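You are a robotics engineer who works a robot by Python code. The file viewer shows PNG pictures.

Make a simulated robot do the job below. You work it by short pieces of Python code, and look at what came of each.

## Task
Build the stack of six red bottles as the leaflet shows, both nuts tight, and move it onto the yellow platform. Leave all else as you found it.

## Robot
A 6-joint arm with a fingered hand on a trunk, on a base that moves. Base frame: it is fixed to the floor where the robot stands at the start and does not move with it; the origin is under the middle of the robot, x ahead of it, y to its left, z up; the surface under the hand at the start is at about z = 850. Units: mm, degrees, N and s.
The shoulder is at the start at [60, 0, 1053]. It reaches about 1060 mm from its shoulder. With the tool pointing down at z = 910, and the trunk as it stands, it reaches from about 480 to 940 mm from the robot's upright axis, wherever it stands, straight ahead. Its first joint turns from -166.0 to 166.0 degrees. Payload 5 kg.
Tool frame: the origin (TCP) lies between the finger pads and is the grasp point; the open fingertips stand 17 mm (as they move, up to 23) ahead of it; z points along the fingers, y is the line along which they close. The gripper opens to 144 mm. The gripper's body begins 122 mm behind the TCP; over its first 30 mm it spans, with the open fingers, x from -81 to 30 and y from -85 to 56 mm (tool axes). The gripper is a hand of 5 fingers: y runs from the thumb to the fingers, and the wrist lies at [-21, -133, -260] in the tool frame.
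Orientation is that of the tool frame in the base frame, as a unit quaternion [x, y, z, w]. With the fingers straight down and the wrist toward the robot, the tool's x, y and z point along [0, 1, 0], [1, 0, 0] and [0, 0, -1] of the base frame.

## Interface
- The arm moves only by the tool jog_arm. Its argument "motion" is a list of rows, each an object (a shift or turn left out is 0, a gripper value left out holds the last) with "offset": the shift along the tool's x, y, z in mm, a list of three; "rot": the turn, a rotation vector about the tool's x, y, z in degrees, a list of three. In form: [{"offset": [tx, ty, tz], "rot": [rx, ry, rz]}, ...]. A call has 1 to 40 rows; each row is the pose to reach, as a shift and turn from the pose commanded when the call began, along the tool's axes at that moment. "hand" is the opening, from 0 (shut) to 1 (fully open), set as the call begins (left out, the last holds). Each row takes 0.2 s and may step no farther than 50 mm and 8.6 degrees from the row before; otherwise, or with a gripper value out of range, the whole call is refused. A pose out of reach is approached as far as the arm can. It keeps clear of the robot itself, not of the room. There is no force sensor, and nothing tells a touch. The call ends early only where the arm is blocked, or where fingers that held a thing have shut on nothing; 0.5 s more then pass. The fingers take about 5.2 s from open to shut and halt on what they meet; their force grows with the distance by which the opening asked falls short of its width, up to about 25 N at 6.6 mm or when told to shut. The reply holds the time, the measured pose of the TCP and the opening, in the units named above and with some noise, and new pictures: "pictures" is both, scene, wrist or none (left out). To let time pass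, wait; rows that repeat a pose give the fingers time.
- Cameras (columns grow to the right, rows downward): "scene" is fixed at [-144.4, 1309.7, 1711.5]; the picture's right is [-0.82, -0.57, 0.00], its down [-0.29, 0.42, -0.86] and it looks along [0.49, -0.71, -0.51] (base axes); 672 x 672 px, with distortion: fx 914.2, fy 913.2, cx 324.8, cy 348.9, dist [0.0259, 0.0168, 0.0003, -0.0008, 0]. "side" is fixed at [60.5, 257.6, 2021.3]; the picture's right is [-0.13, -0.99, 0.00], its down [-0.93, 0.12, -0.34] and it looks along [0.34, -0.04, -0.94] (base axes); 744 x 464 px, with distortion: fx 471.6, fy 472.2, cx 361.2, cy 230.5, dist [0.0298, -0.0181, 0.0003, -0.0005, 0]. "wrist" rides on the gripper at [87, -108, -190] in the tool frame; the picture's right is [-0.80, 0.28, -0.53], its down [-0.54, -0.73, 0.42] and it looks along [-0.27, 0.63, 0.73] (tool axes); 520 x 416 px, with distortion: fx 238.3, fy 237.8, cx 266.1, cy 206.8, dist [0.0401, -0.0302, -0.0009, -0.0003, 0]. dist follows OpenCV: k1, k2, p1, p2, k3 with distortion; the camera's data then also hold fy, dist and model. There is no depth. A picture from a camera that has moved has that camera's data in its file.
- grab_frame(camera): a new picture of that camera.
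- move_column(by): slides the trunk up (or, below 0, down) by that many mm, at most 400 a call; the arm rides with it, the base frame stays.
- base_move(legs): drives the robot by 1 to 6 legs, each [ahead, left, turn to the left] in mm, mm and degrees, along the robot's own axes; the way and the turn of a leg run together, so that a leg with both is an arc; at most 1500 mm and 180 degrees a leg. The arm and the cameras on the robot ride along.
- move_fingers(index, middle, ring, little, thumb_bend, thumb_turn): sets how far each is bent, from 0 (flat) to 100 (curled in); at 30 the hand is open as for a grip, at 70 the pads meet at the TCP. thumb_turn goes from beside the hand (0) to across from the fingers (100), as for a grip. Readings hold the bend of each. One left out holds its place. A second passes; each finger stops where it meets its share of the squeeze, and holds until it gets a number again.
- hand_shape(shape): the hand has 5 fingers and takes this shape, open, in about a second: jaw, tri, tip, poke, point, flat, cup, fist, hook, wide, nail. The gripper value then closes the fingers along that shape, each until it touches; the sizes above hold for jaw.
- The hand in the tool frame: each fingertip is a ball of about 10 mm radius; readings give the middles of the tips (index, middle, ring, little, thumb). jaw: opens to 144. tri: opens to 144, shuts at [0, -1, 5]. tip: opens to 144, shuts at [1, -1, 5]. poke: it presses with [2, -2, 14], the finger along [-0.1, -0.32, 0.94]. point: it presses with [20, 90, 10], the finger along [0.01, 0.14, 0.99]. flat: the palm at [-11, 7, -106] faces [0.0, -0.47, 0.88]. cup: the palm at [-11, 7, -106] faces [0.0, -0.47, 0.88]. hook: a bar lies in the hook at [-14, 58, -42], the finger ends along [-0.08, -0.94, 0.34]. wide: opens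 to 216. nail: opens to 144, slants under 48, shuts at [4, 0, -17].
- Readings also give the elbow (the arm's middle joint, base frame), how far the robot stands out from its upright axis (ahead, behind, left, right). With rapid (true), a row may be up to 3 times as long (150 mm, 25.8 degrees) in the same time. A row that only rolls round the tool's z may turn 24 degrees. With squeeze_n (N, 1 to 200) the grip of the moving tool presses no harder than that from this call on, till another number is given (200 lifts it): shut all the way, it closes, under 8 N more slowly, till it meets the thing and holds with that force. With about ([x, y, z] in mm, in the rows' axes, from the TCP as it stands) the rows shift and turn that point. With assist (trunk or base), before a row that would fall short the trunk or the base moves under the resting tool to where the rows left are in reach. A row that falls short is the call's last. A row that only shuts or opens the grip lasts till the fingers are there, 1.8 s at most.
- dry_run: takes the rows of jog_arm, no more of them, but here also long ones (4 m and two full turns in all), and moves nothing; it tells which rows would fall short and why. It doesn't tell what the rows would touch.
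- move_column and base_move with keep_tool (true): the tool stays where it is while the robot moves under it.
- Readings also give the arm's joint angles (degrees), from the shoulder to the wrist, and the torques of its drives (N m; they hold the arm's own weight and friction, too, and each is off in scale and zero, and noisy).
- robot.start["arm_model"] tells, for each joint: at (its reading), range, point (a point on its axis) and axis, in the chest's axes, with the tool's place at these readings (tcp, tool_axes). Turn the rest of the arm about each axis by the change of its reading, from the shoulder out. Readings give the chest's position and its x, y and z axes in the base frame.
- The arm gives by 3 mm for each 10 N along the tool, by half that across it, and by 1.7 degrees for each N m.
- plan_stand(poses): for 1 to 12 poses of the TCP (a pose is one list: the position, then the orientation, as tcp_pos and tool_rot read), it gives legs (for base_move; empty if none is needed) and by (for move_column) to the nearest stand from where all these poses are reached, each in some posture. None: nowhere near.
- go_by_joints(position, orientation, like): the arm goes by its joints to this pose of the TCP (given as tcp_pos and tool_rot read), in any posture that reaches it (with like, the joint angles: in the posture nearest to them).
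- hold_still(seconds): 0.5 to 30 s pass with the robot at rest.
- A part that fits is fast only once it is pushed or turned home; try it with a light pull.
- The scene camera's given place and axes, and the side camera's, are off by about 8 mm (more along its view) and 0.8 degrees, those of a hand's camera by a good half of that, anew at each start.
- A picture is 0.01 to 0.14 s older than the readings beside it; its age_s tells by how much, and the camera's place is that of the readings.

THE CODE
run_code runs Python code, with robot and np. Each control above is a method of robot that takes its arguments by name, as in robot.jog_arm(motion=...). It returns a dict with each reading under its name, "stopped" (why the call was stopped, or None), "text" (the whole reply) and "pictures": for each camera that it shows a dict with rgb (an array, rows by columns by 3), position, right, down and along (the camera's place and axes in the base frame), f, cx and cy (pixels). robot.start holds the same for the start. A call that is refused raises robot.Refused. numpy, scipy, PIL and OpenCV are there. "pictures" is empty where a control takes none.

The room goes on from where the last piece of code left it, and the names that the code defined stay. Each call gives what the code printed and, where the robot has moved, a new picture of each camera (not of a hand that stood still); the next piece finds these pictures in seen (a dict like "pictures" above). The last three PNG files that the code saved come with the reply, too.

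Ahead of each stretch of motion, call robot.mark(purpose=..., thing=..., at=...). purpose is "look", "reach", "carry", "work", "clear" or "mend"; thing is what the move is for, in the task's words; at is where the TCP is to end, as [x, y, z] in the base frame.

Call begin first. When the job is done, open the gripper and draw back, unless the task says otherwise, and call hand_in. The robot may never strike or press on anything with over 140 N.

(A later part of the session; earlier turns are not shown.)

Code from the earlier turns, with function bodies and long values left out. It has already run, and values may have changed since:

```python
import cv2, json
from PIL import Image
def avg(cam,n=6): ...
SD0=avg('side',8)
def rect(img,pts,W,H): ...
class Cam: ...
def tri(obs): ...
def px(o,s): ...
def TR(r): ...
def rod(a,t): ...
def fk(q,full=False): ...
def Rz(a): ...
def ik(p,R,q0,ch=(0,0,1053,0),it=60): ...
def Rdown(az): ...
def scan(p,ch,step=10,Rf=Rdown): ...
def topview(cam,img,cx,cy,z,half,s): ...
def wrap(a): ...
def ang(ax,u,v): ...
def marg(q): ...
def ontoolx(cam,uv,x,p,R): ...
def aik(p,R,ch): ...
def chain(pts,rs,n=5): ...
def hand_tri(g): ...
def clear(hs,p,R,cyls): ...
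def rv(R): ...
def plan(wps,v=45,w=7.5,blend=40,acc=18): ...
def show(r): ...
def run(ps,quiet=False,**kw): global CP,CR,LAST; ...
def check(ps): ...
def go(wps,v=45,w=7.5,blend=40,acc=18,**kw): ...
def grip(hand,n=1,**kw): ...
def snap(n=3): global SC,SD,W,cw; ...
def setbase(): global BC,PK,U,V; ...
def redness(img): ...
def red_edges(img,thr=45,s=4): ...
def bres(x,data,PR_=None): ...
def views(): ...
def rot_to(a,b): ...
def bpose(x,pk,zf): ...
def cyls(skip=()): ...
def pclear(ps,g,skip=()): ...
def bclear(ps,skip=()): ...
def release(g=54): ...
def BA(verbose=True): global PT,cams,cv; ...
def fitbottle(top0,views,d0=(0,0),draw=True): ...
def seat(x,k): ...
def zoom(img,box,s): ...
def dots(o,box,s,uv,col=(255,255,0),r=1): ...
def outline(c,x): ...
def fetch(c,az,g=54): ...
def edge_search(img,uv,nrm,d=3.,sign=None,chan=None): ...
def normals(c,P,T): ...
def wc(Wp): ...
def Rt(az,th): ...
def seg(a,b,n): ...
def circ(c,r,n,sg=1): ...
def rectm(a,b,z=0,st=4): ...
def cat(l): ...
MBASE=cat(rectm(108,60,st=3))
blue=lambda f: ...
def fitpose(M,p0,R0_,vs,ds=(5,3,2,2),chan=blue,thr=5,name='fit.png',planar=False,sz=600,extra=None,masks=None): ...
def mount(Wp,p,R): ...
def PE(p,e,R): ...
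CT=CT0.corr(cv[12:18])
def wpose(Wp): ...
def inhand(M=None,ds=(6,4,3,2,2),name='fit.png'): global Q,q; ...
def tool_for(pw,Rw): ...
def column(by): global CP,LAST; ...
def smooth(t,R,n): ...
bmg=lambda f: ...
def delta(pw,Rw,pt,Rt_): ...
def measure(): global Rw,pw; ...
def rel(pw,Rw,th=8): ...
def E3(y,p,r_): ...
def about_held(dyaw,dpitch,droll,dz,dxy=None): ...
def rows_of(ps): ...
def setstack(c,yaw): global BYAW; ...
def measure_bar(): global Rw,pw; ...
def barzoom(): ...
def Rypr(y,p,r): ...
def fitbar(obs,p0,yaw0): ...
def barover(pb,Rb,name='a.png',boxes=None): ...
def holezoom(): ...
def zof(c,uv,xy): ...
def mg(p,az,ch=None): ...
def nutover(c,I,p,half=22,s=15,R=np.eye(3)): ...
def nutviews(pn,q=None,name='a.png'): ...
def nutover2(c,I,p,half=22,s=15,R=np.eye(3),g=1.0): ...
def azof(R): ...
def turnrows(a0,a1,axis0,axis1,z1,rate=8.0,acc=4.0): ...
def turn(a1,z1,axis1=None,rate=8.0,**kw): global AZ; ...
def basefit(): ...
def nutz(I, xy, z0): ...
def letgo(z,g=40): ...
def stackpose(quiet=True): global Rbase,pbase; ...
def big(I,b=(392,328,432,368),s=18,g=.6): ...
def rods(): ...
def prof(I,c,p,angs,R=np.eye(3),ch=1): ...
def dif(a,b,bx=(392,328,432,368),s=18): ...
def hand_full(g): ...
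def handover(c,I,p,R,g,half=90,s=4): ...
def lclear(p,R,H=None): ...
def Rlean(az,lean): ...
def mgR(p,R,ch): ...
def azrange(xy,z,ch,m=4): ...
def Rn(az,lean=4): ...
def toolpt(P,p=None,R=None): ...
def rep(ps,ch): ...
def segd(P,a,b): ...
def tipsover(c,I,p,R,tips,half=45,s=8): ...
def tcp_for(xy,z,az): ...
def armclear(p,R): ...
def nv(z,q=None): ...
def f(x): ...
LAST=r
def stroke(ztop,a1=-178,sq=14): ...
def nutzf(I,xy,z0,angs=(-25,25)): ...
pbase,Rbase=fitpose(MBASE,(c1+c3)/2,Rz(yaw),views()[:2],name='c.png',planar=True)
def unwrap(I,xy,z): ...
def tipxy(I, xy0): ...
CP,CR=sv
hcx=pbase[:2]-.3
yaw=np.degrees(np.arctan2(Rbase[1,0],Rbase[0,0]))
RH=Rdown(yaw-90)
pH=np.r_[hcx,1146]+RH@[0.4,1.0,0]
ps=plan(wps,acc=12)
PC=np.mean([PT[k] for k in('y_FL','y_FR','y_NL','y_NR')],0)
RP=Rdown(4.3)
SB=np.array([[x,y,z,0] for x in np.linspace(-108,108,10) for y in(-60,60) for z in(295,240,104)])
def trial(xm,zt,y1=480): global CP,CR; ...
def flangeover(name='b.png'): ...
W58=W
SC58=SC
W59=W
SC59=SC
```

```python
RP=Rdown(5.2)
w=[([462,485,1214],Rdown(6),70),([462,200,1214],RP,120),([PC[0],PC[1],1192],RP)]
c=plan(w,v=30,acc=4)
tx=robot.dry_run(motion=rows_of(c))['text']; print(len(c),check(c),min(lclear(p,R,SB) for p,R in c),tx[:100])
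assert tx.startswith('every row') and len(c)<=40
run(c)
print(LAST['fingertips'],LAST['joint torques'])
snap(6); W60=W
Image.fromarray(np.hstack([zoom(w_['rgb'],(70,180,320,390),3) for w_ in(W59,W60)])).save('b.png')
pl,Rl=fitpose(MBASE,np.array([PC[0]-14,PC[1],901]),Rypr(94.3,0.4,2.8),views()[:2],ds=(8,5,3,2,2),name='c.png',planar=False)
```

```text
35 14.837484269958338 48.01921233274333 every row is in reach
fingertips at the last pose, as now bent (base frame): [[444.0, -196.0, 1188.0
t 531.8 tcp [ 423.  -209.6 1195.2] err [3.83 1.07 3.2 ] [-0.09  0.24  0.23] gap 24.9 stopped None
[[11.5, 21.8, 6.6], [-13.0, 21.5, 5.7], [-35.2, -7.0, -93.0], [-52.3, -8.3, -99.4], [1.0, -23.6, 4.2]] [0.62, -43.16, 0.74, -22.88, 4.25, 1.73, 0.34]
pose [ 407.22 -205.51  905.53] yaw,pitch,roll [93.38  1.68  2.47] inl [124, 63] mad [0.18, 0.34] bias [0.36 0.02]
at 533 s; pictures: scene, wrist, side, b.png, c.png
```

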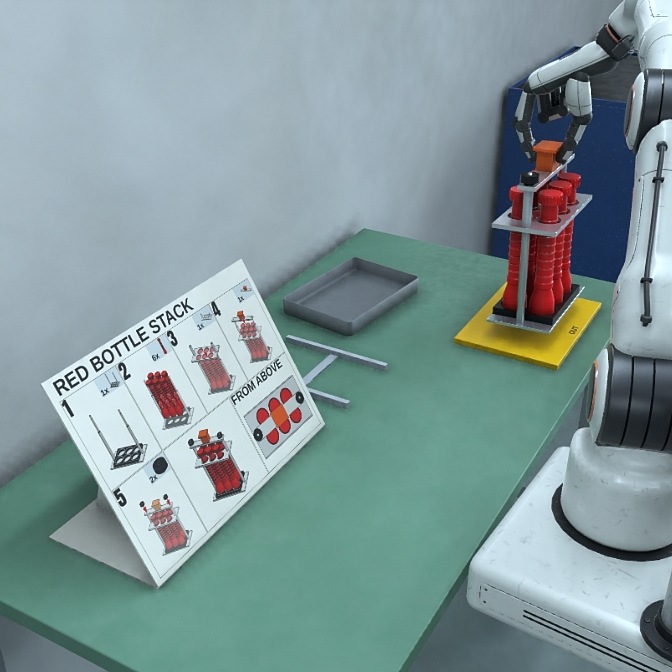

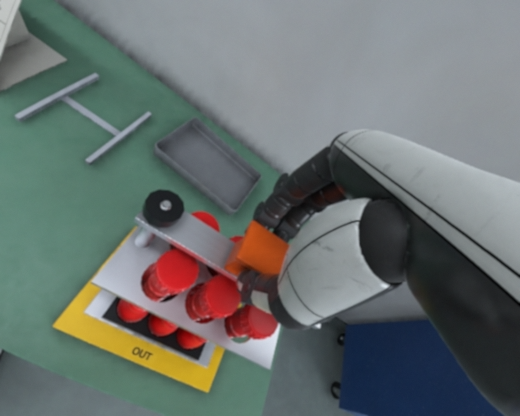

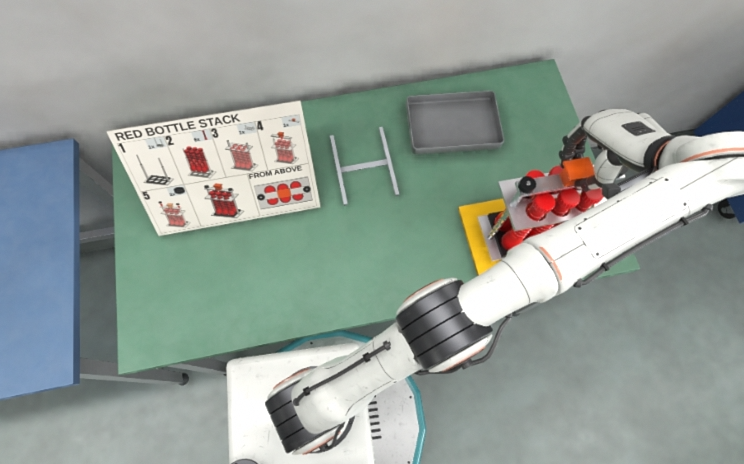

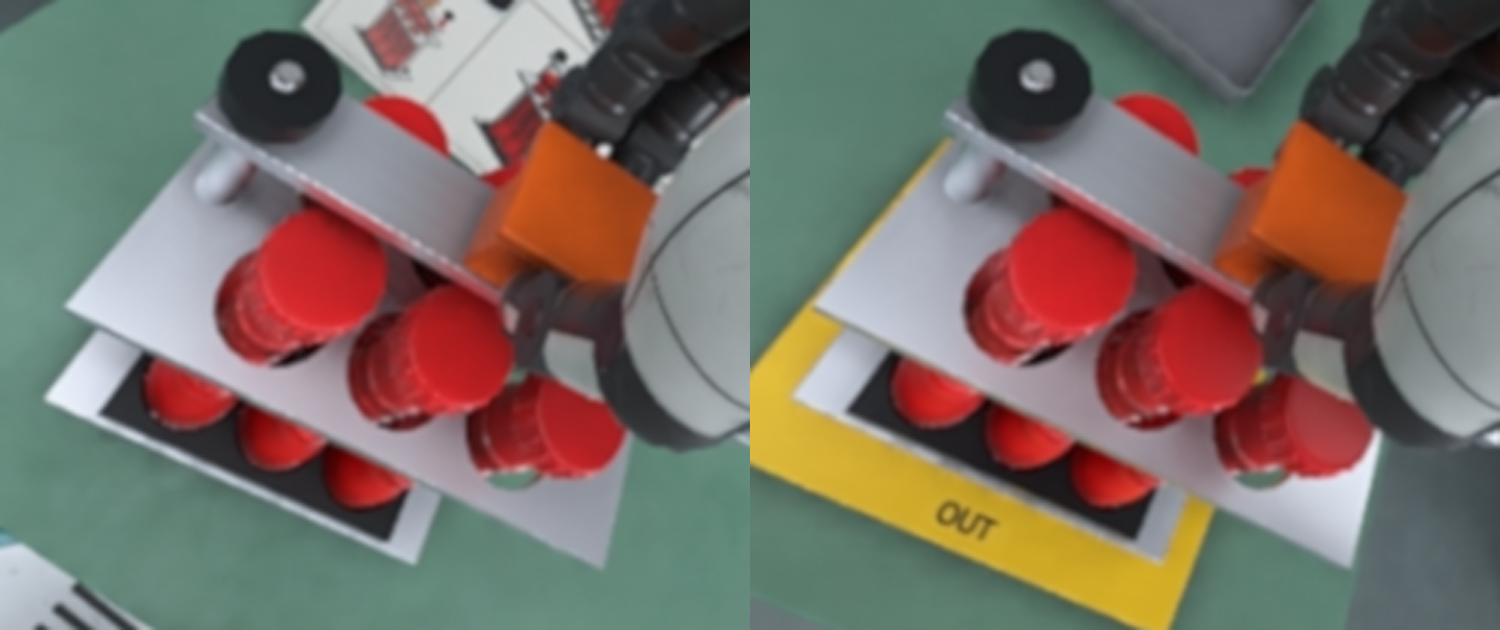

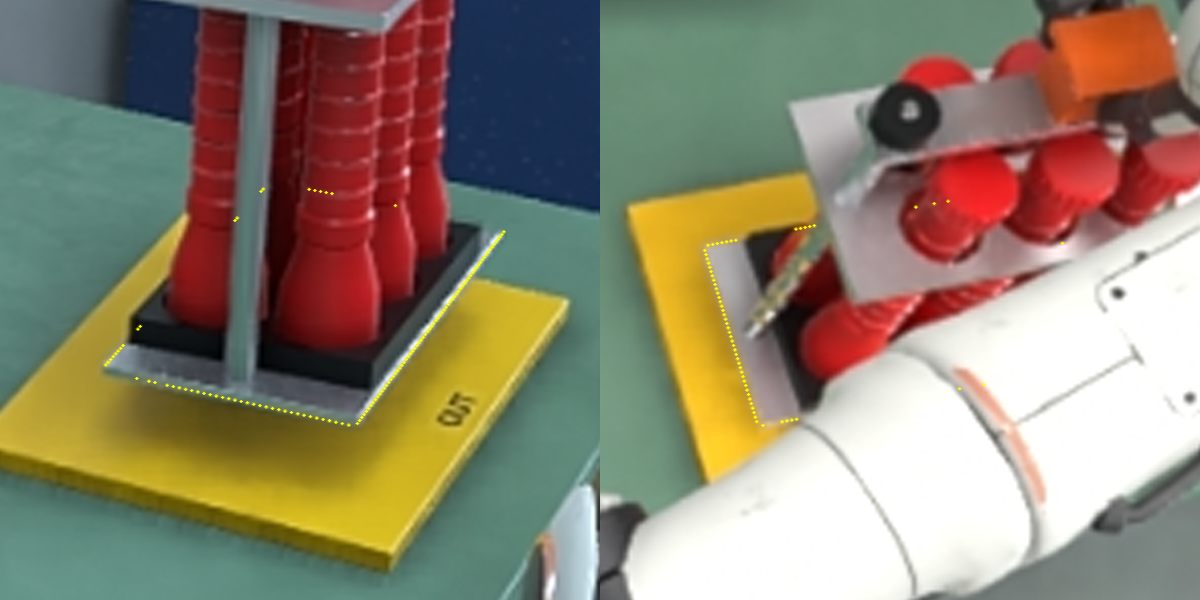

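```python
Rs_=Rypr(94.3,0.5,2.9); Dm=Rz(94.3)@Rs_.T
run(smooth(np.array([PC[0]-2.5,PC[1]-1,1163.0]),Dm@CR,8))
print(LAST['joint torques'])
snap(6); W61=W
Image.fromarray(np.hstack([zoom(w_['rgb'],(30,180,320,410),3) for w_ in(W60,W61)])).save('b.png')
Image.fromarray(zoom(SC['rgb'],(445,150,615,380),5)).save('a.png')
pl,Rl=fitpose(MBASE,np.array([PC[0],PC[1],875]),Rypr(94.3,0,0),views()[:2],ds=(4,3,2,2),name='c.png',planar=False)
```

```text
t 534.5 tcp [ 420.9 -210.8 1165.5] err [4.23 0.87 2.5 ] [-0.21  0.52  0.21] gap 24.9 stopped None
[1.42, -43.19, 0.61, -22.88, 4.81, 1.9, 0.21]
pose [ 417.27 -209.89  870.74] yaw,pitch,roll [94.53  0.04  0.14] inl [131, 70] mad [0.14, 0.18] bias [0.33 0.06]
at 535 s; pictures: scene, wrist, side, b.png, a.png, c.png
```

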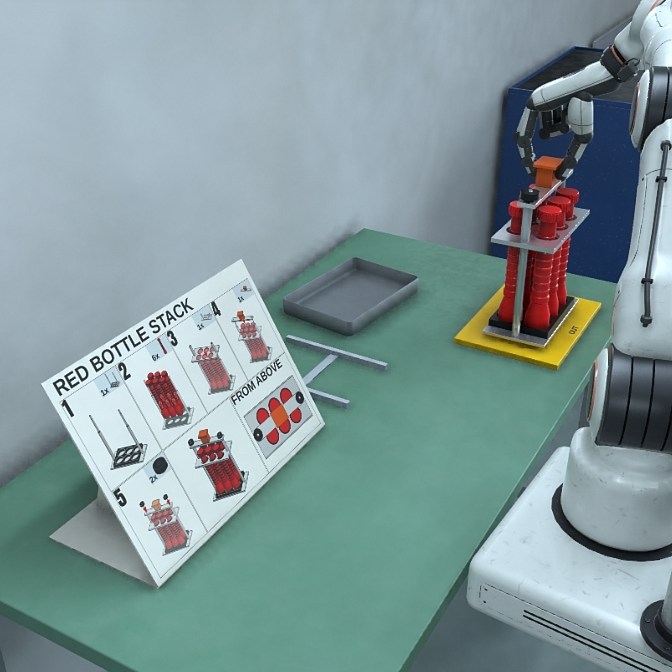

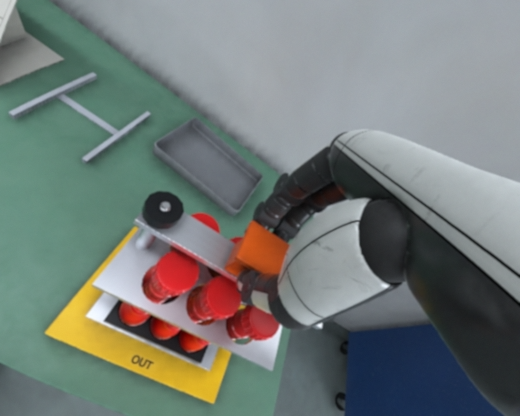

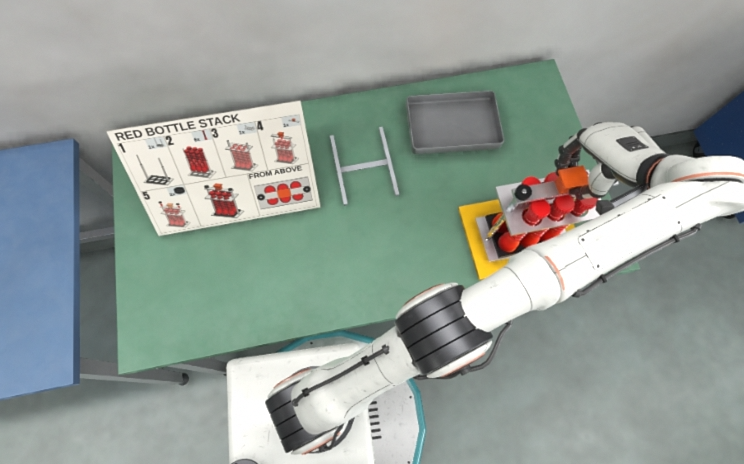

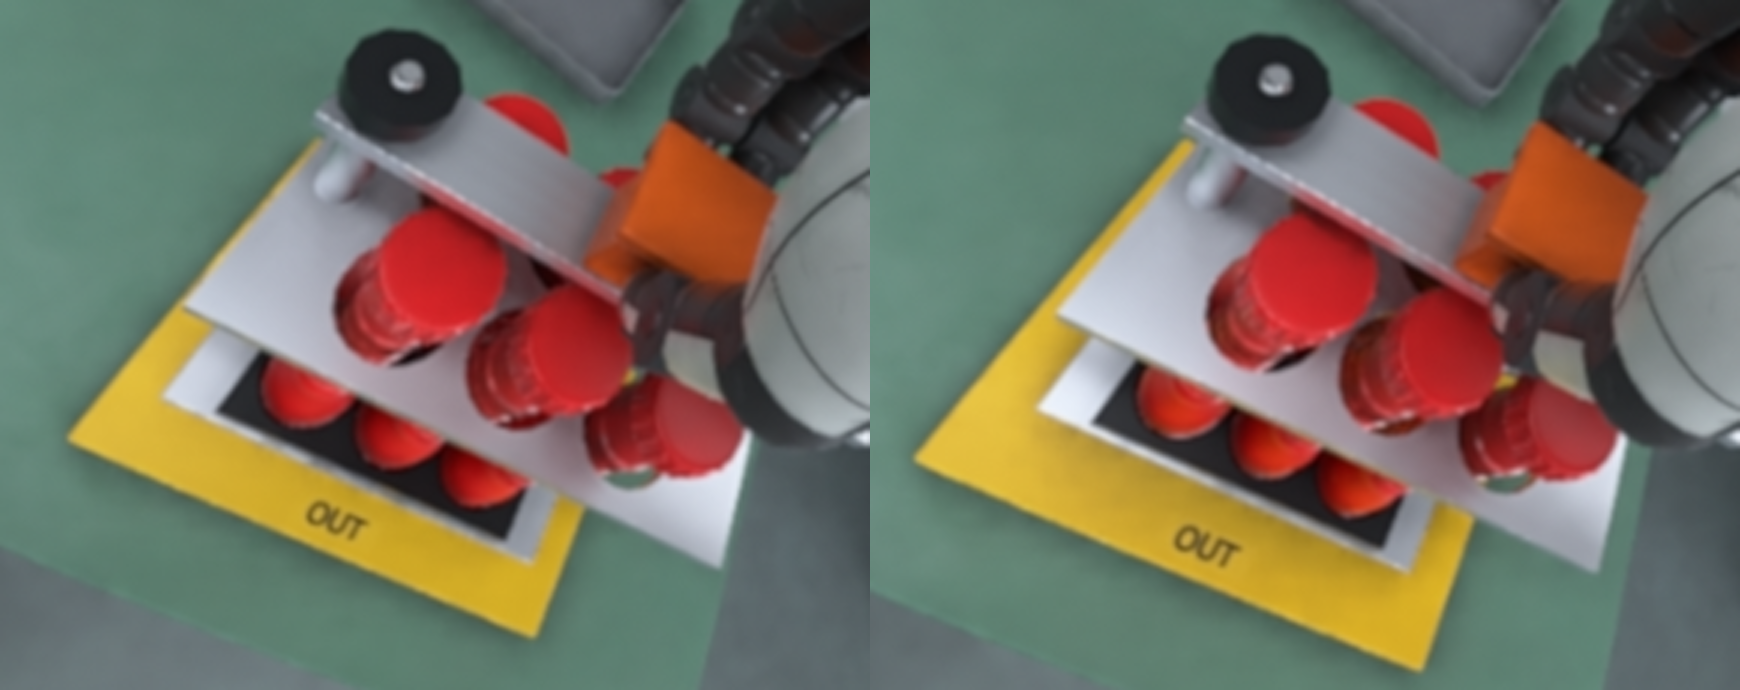

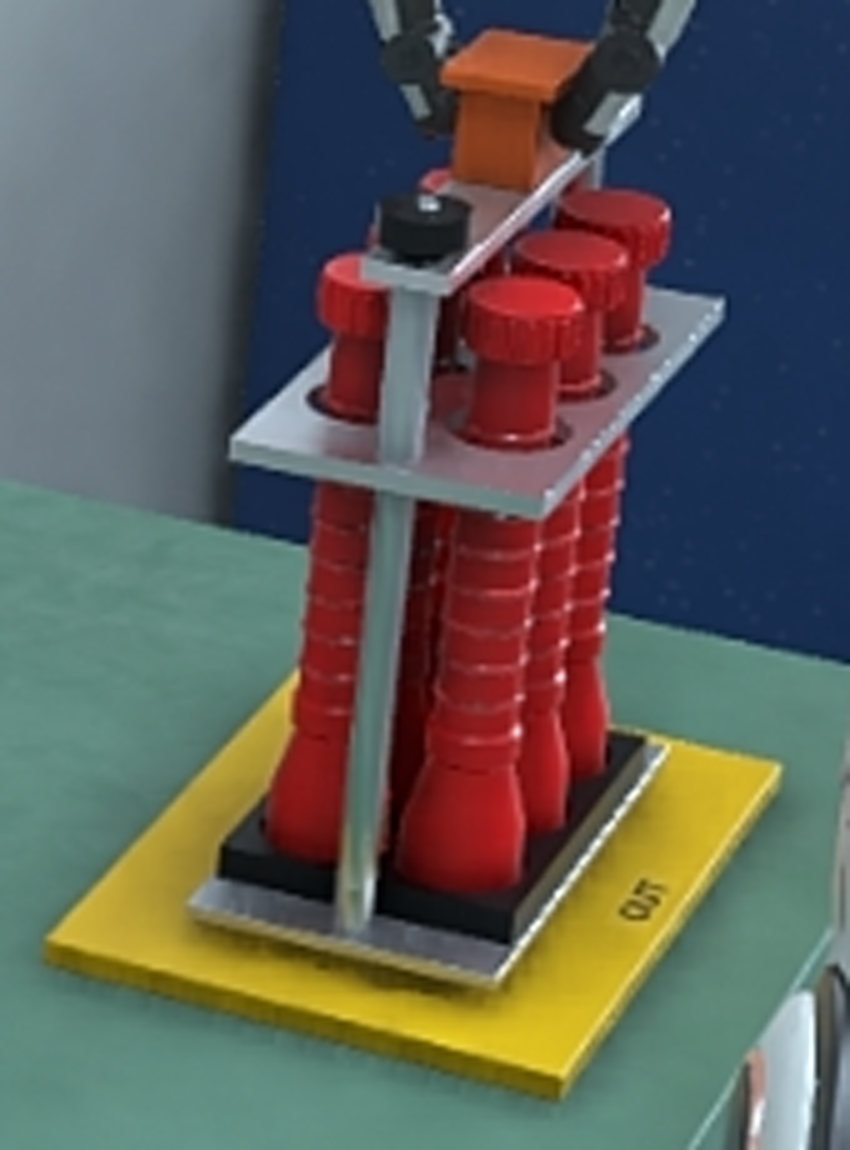

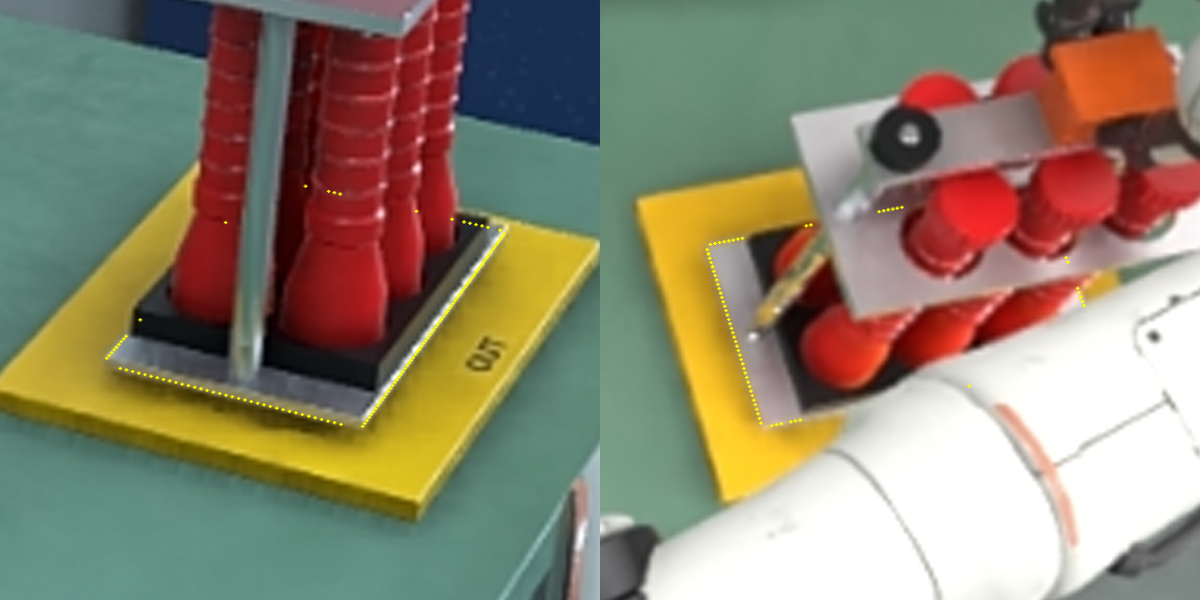

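```python
r=run(smooth(CP+[0,0,-8],CR,5)); print(r['joint torques'])
for i in range(5):
    if r['joint torques'][1]>-34: break
    r=run(smooth(CP+[0,0,-2.5],CR,2)); print(r['joint torques'])
snap(6)
Image.fromarray(zoom(SC['rgb'],(445,150,615,380),5)).save('a.png')
pl,Rl=fitpose(MBASE,np.array([417.3,-210,866]),Rypr(94.3,0,0),views()[:2],ds=(3,2,2),name=None,planar=False)
```

```text
t 536.2 tcp [ 419.5 -210.5 1161.6] err [2.83 1.17 6.6 ] [-0.2   0.36  0.3 ] gap 24.9 stopped None
[1.0, -37.56, 0.51, -19.67, 3.91, 0.63, 0.08]
t 536.9 tcp [ 419.4 -210.2 1161.3] err [2.73 1.47 8.8 ] [-0.28  0.28  0.3 ] gap 24.9 stopped None
[0.44, -36.04, 0.84, -18.66, 3.46, 0.17, -0.08]
t 537.5 tcp [ 418.7 -209.1 1160.4] err [ 2.03  2.57 10.4 ] [-0.28  0.28  0.3 ] gap 25.0 stopped None
[0.49, -32.68, 0.07, -17.05, 3.02, -0.43, -0.1]
pose [ 417.08 -208.58  868.3 ] yaw,pitch,roll [94.15 -0.14 -0.5 ] inl [135, 74] mad [0.13, 0.2] bias [0.11 0.07]
at 538 s; pictures: scene, wrist, side, a.png
```

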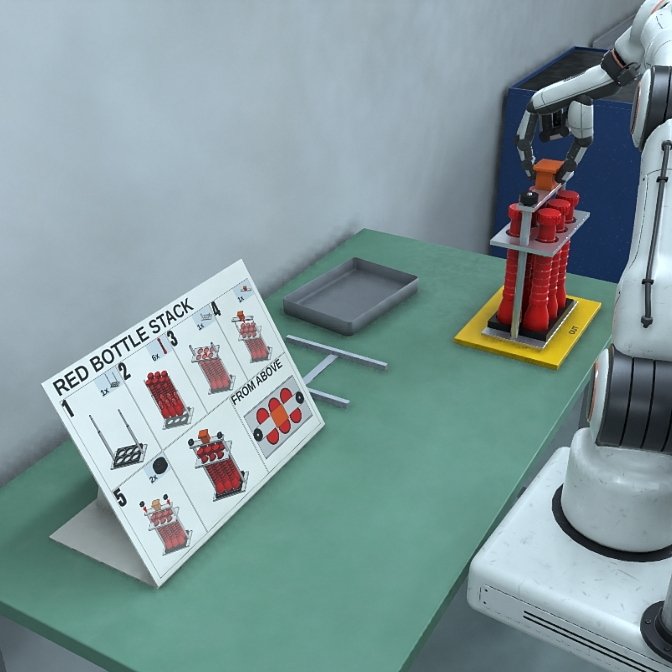

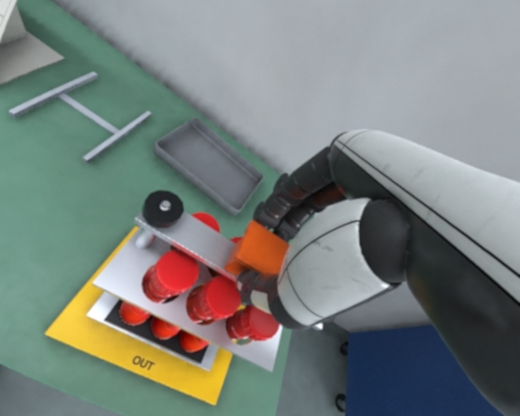

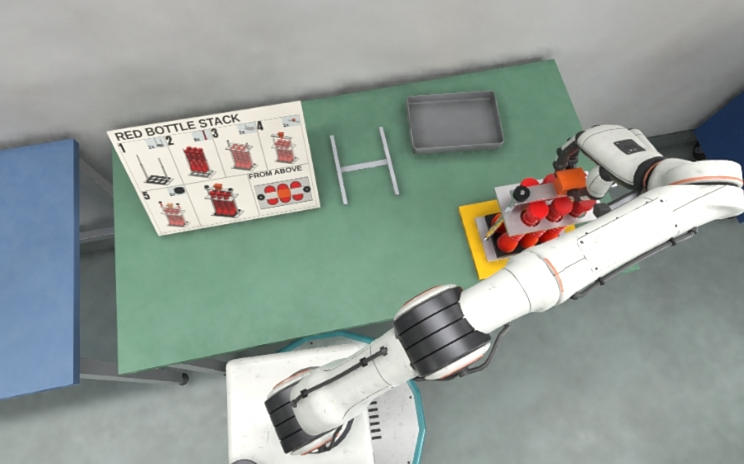

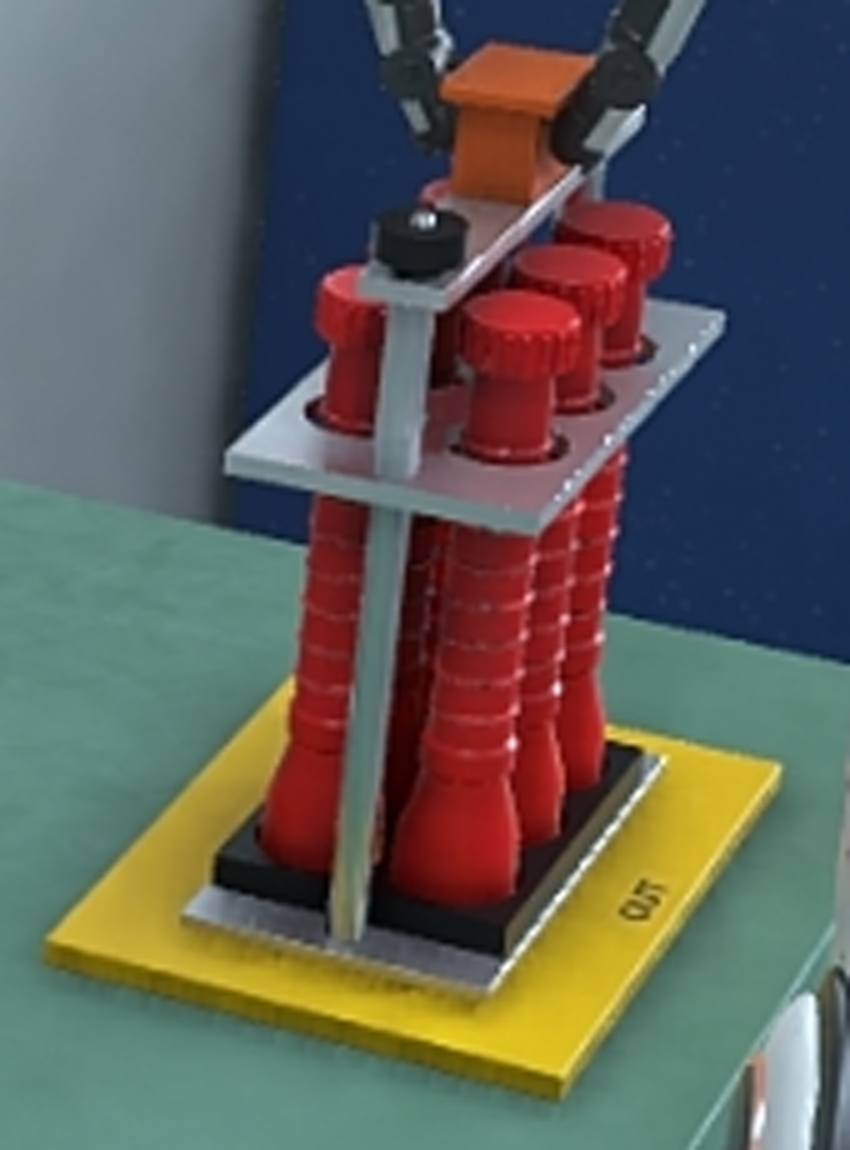

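```python
robot.mark(purpose='clear',thing='stack of six red bottles',at=[400,0,1290])
run([(CP+[0.5,0.5,3],CR)],hand=64/144)
if LAST['finger_gap']<58: grip(64/144)
w=[(CP+[0,0,95],CR,35),([400,0,1290],Rdown(0))]
c=plan(w,acc=12); tx=robot.dry_run(motion=rows_of(c))['text']; assert tx.startswith('every row'),tx
run(c,hand=0.7)
snap(8)
Image.fromarray(np.hstack([zoom(SC['rgb'],(445,150,615,380),5),cv2.resize(zoom(SD['rgb'],(450,130,640,320),6),(1150,1150))])).save('a.png')
pl,Rl=fitpose(MBASE,np.array([417.1,-208.6,868]),Rypr(94.2,0,0),views()[:2],ds=(3,2,2),name=None,planar=False)
Image.fromarray(np.vstack([SD0['rgb'],SD['rgb'],np.clip(128+2*(SD['rgb'].astype(float)-SD0['rgb']),0,255).astype(np.uint8)])).save('b.png')
```

```text
t 538.9 tcp [ 421.2 -210.8 1152.9] err [ 4.03  0.37 -0.1 ] [-0.12  0.28  0.14] gap 62.9 stopped None
t 542.4 tcp [ 404.2    0.5 1291.8] err [4.2 0.5 1.8] [-0.08  0.24  0.16] gap 98.9 stopped None
pose [ 417.64 -208.74  867.28] yaw,pitch,roll [94.16 -0.39 -0.58] inl [137, 40] mad [0.13, 0.45] bias [0.19 0.29]
at 542 s; pictures: scene, wrist, side, a.png, b.png
```

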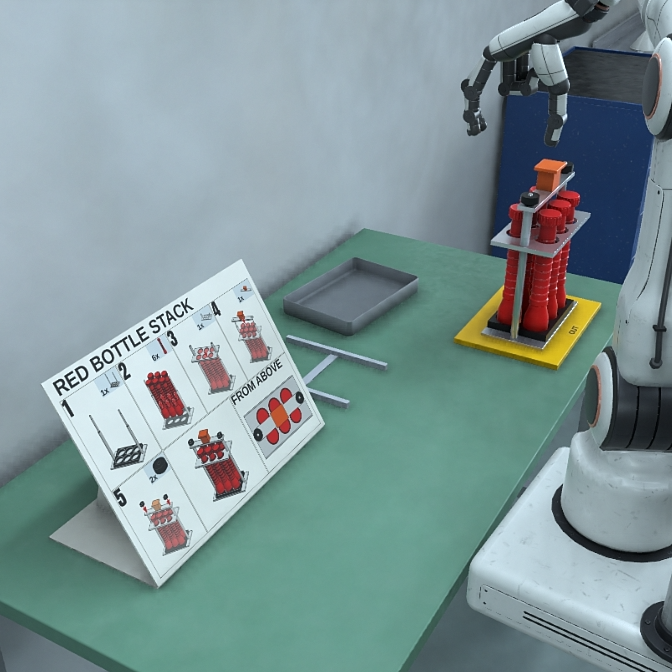

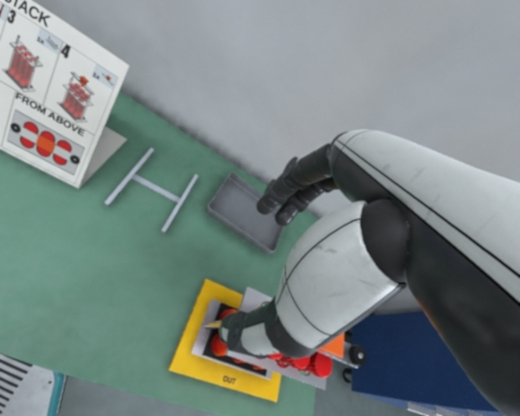

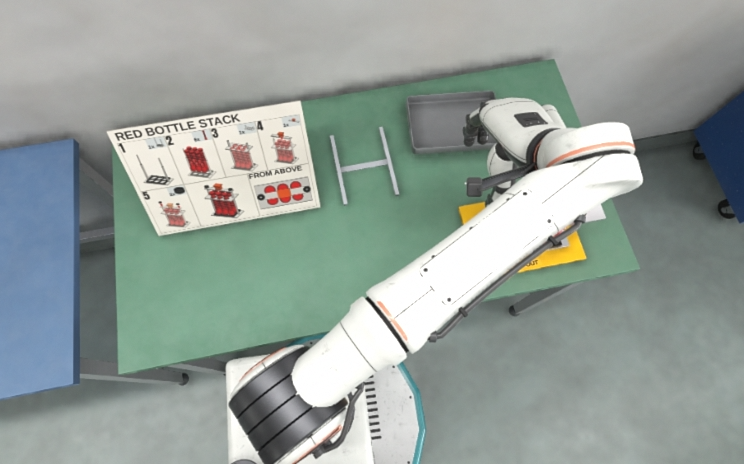

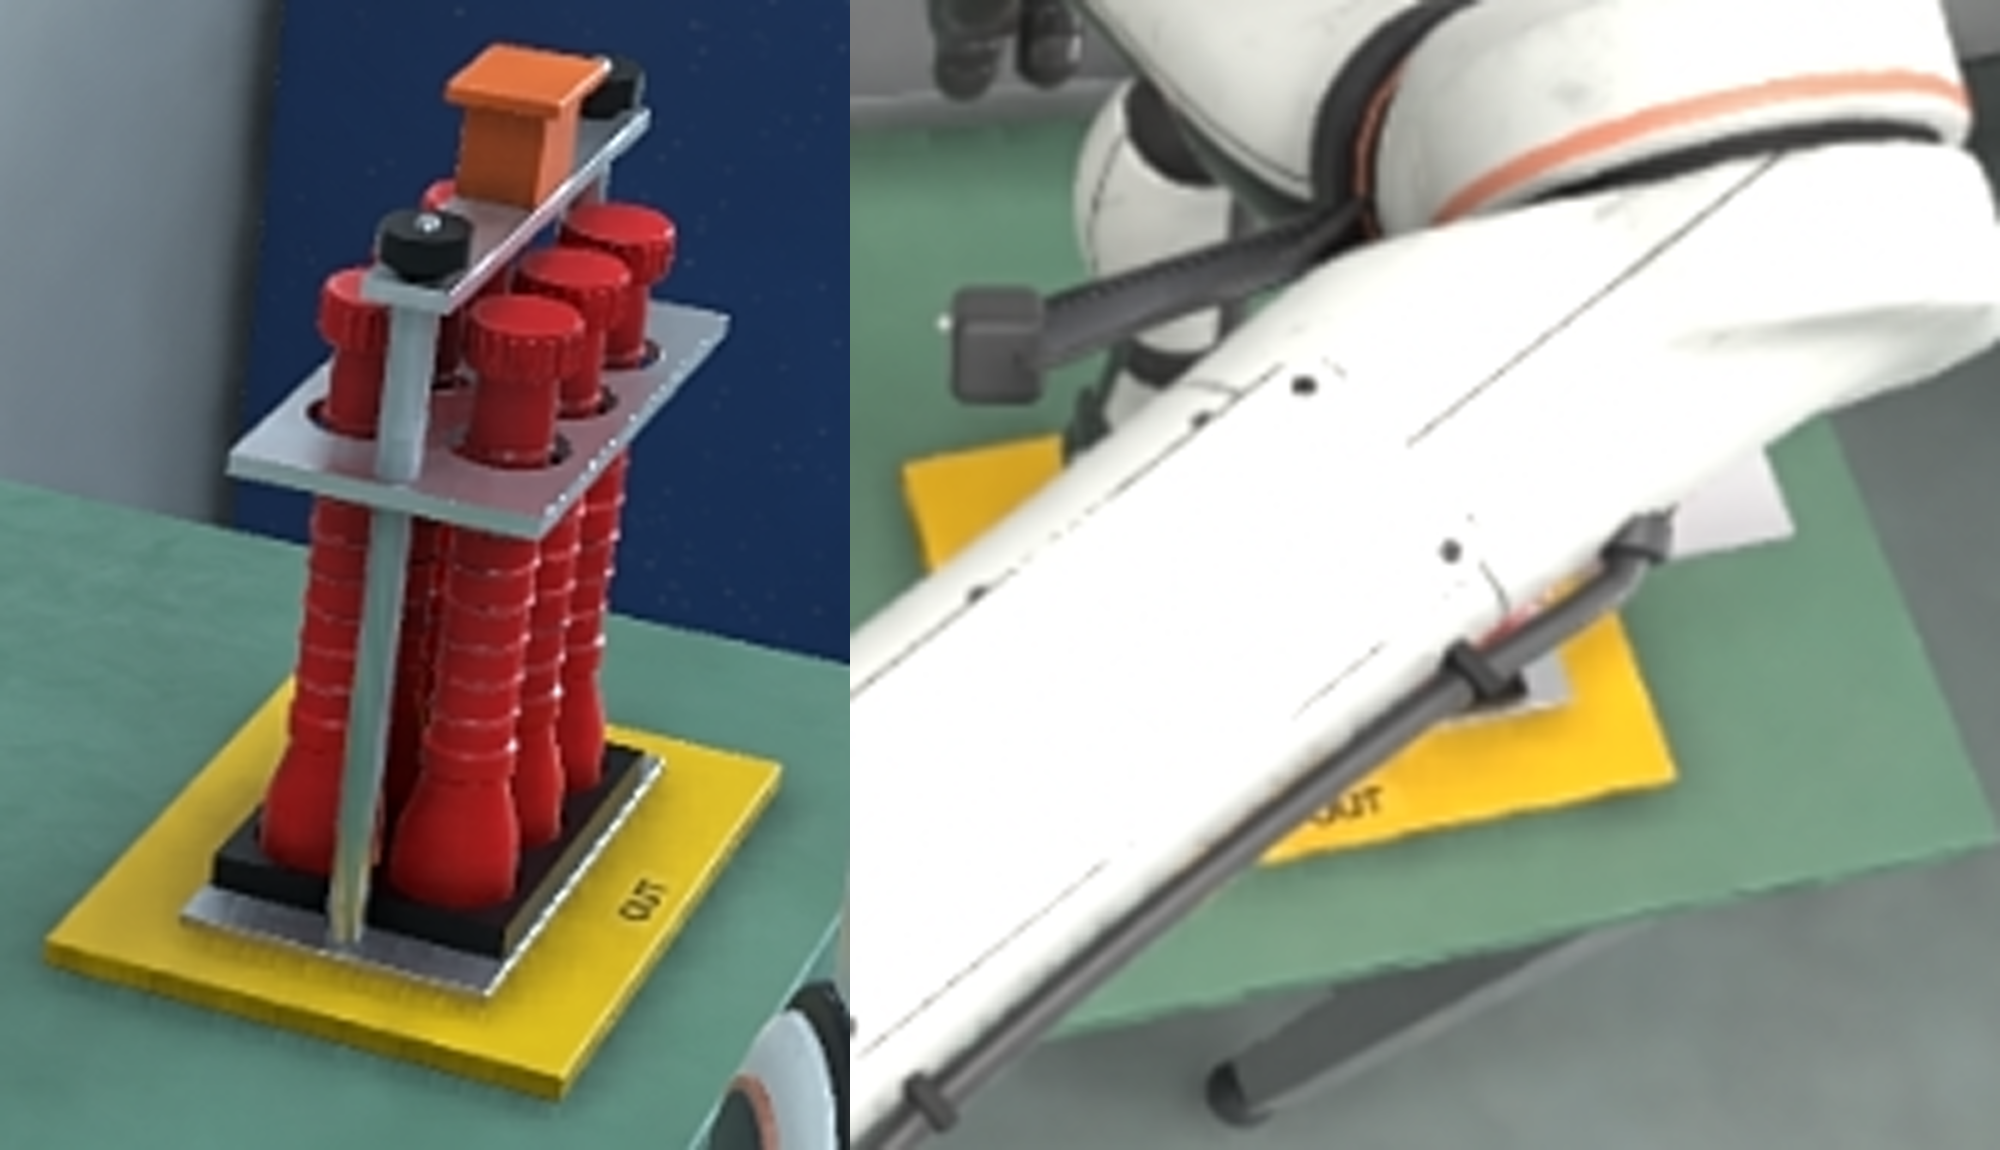

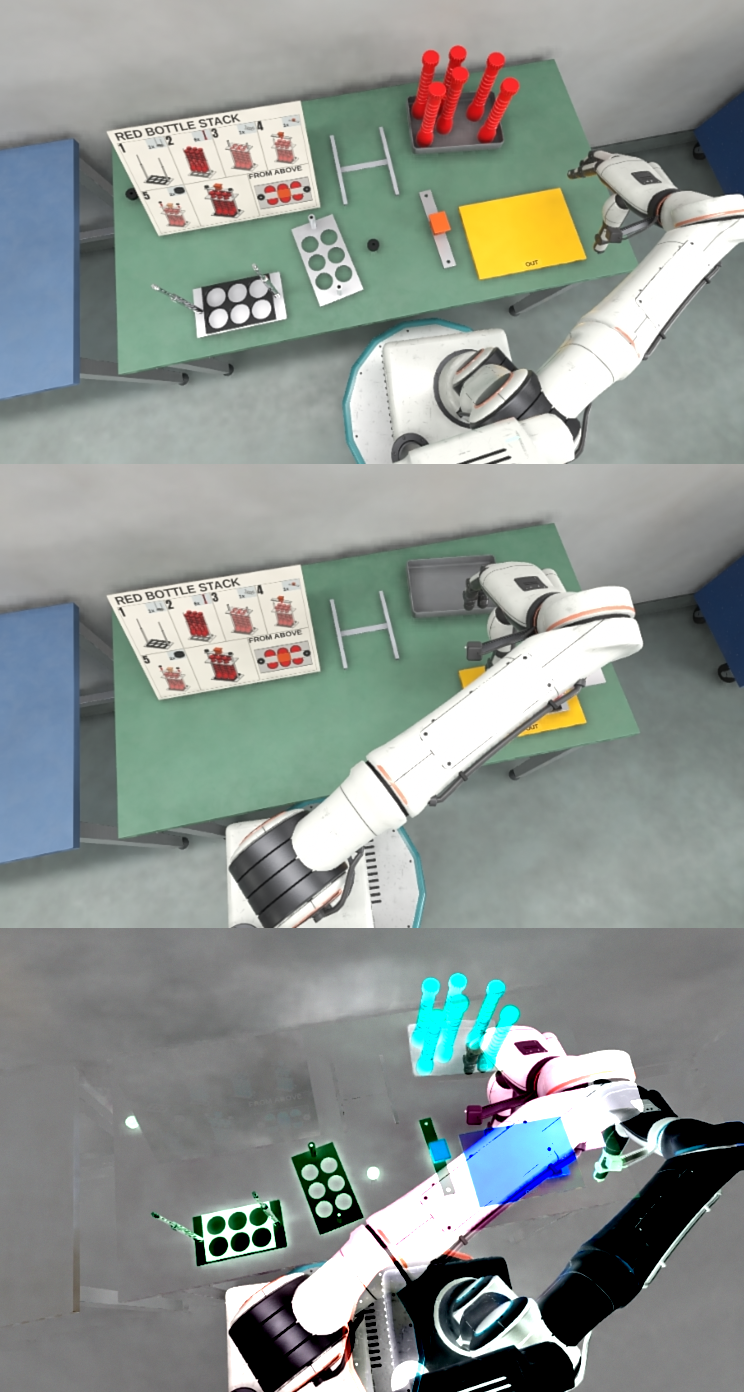

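Request:
hand_in()

```text
Handed in.
```

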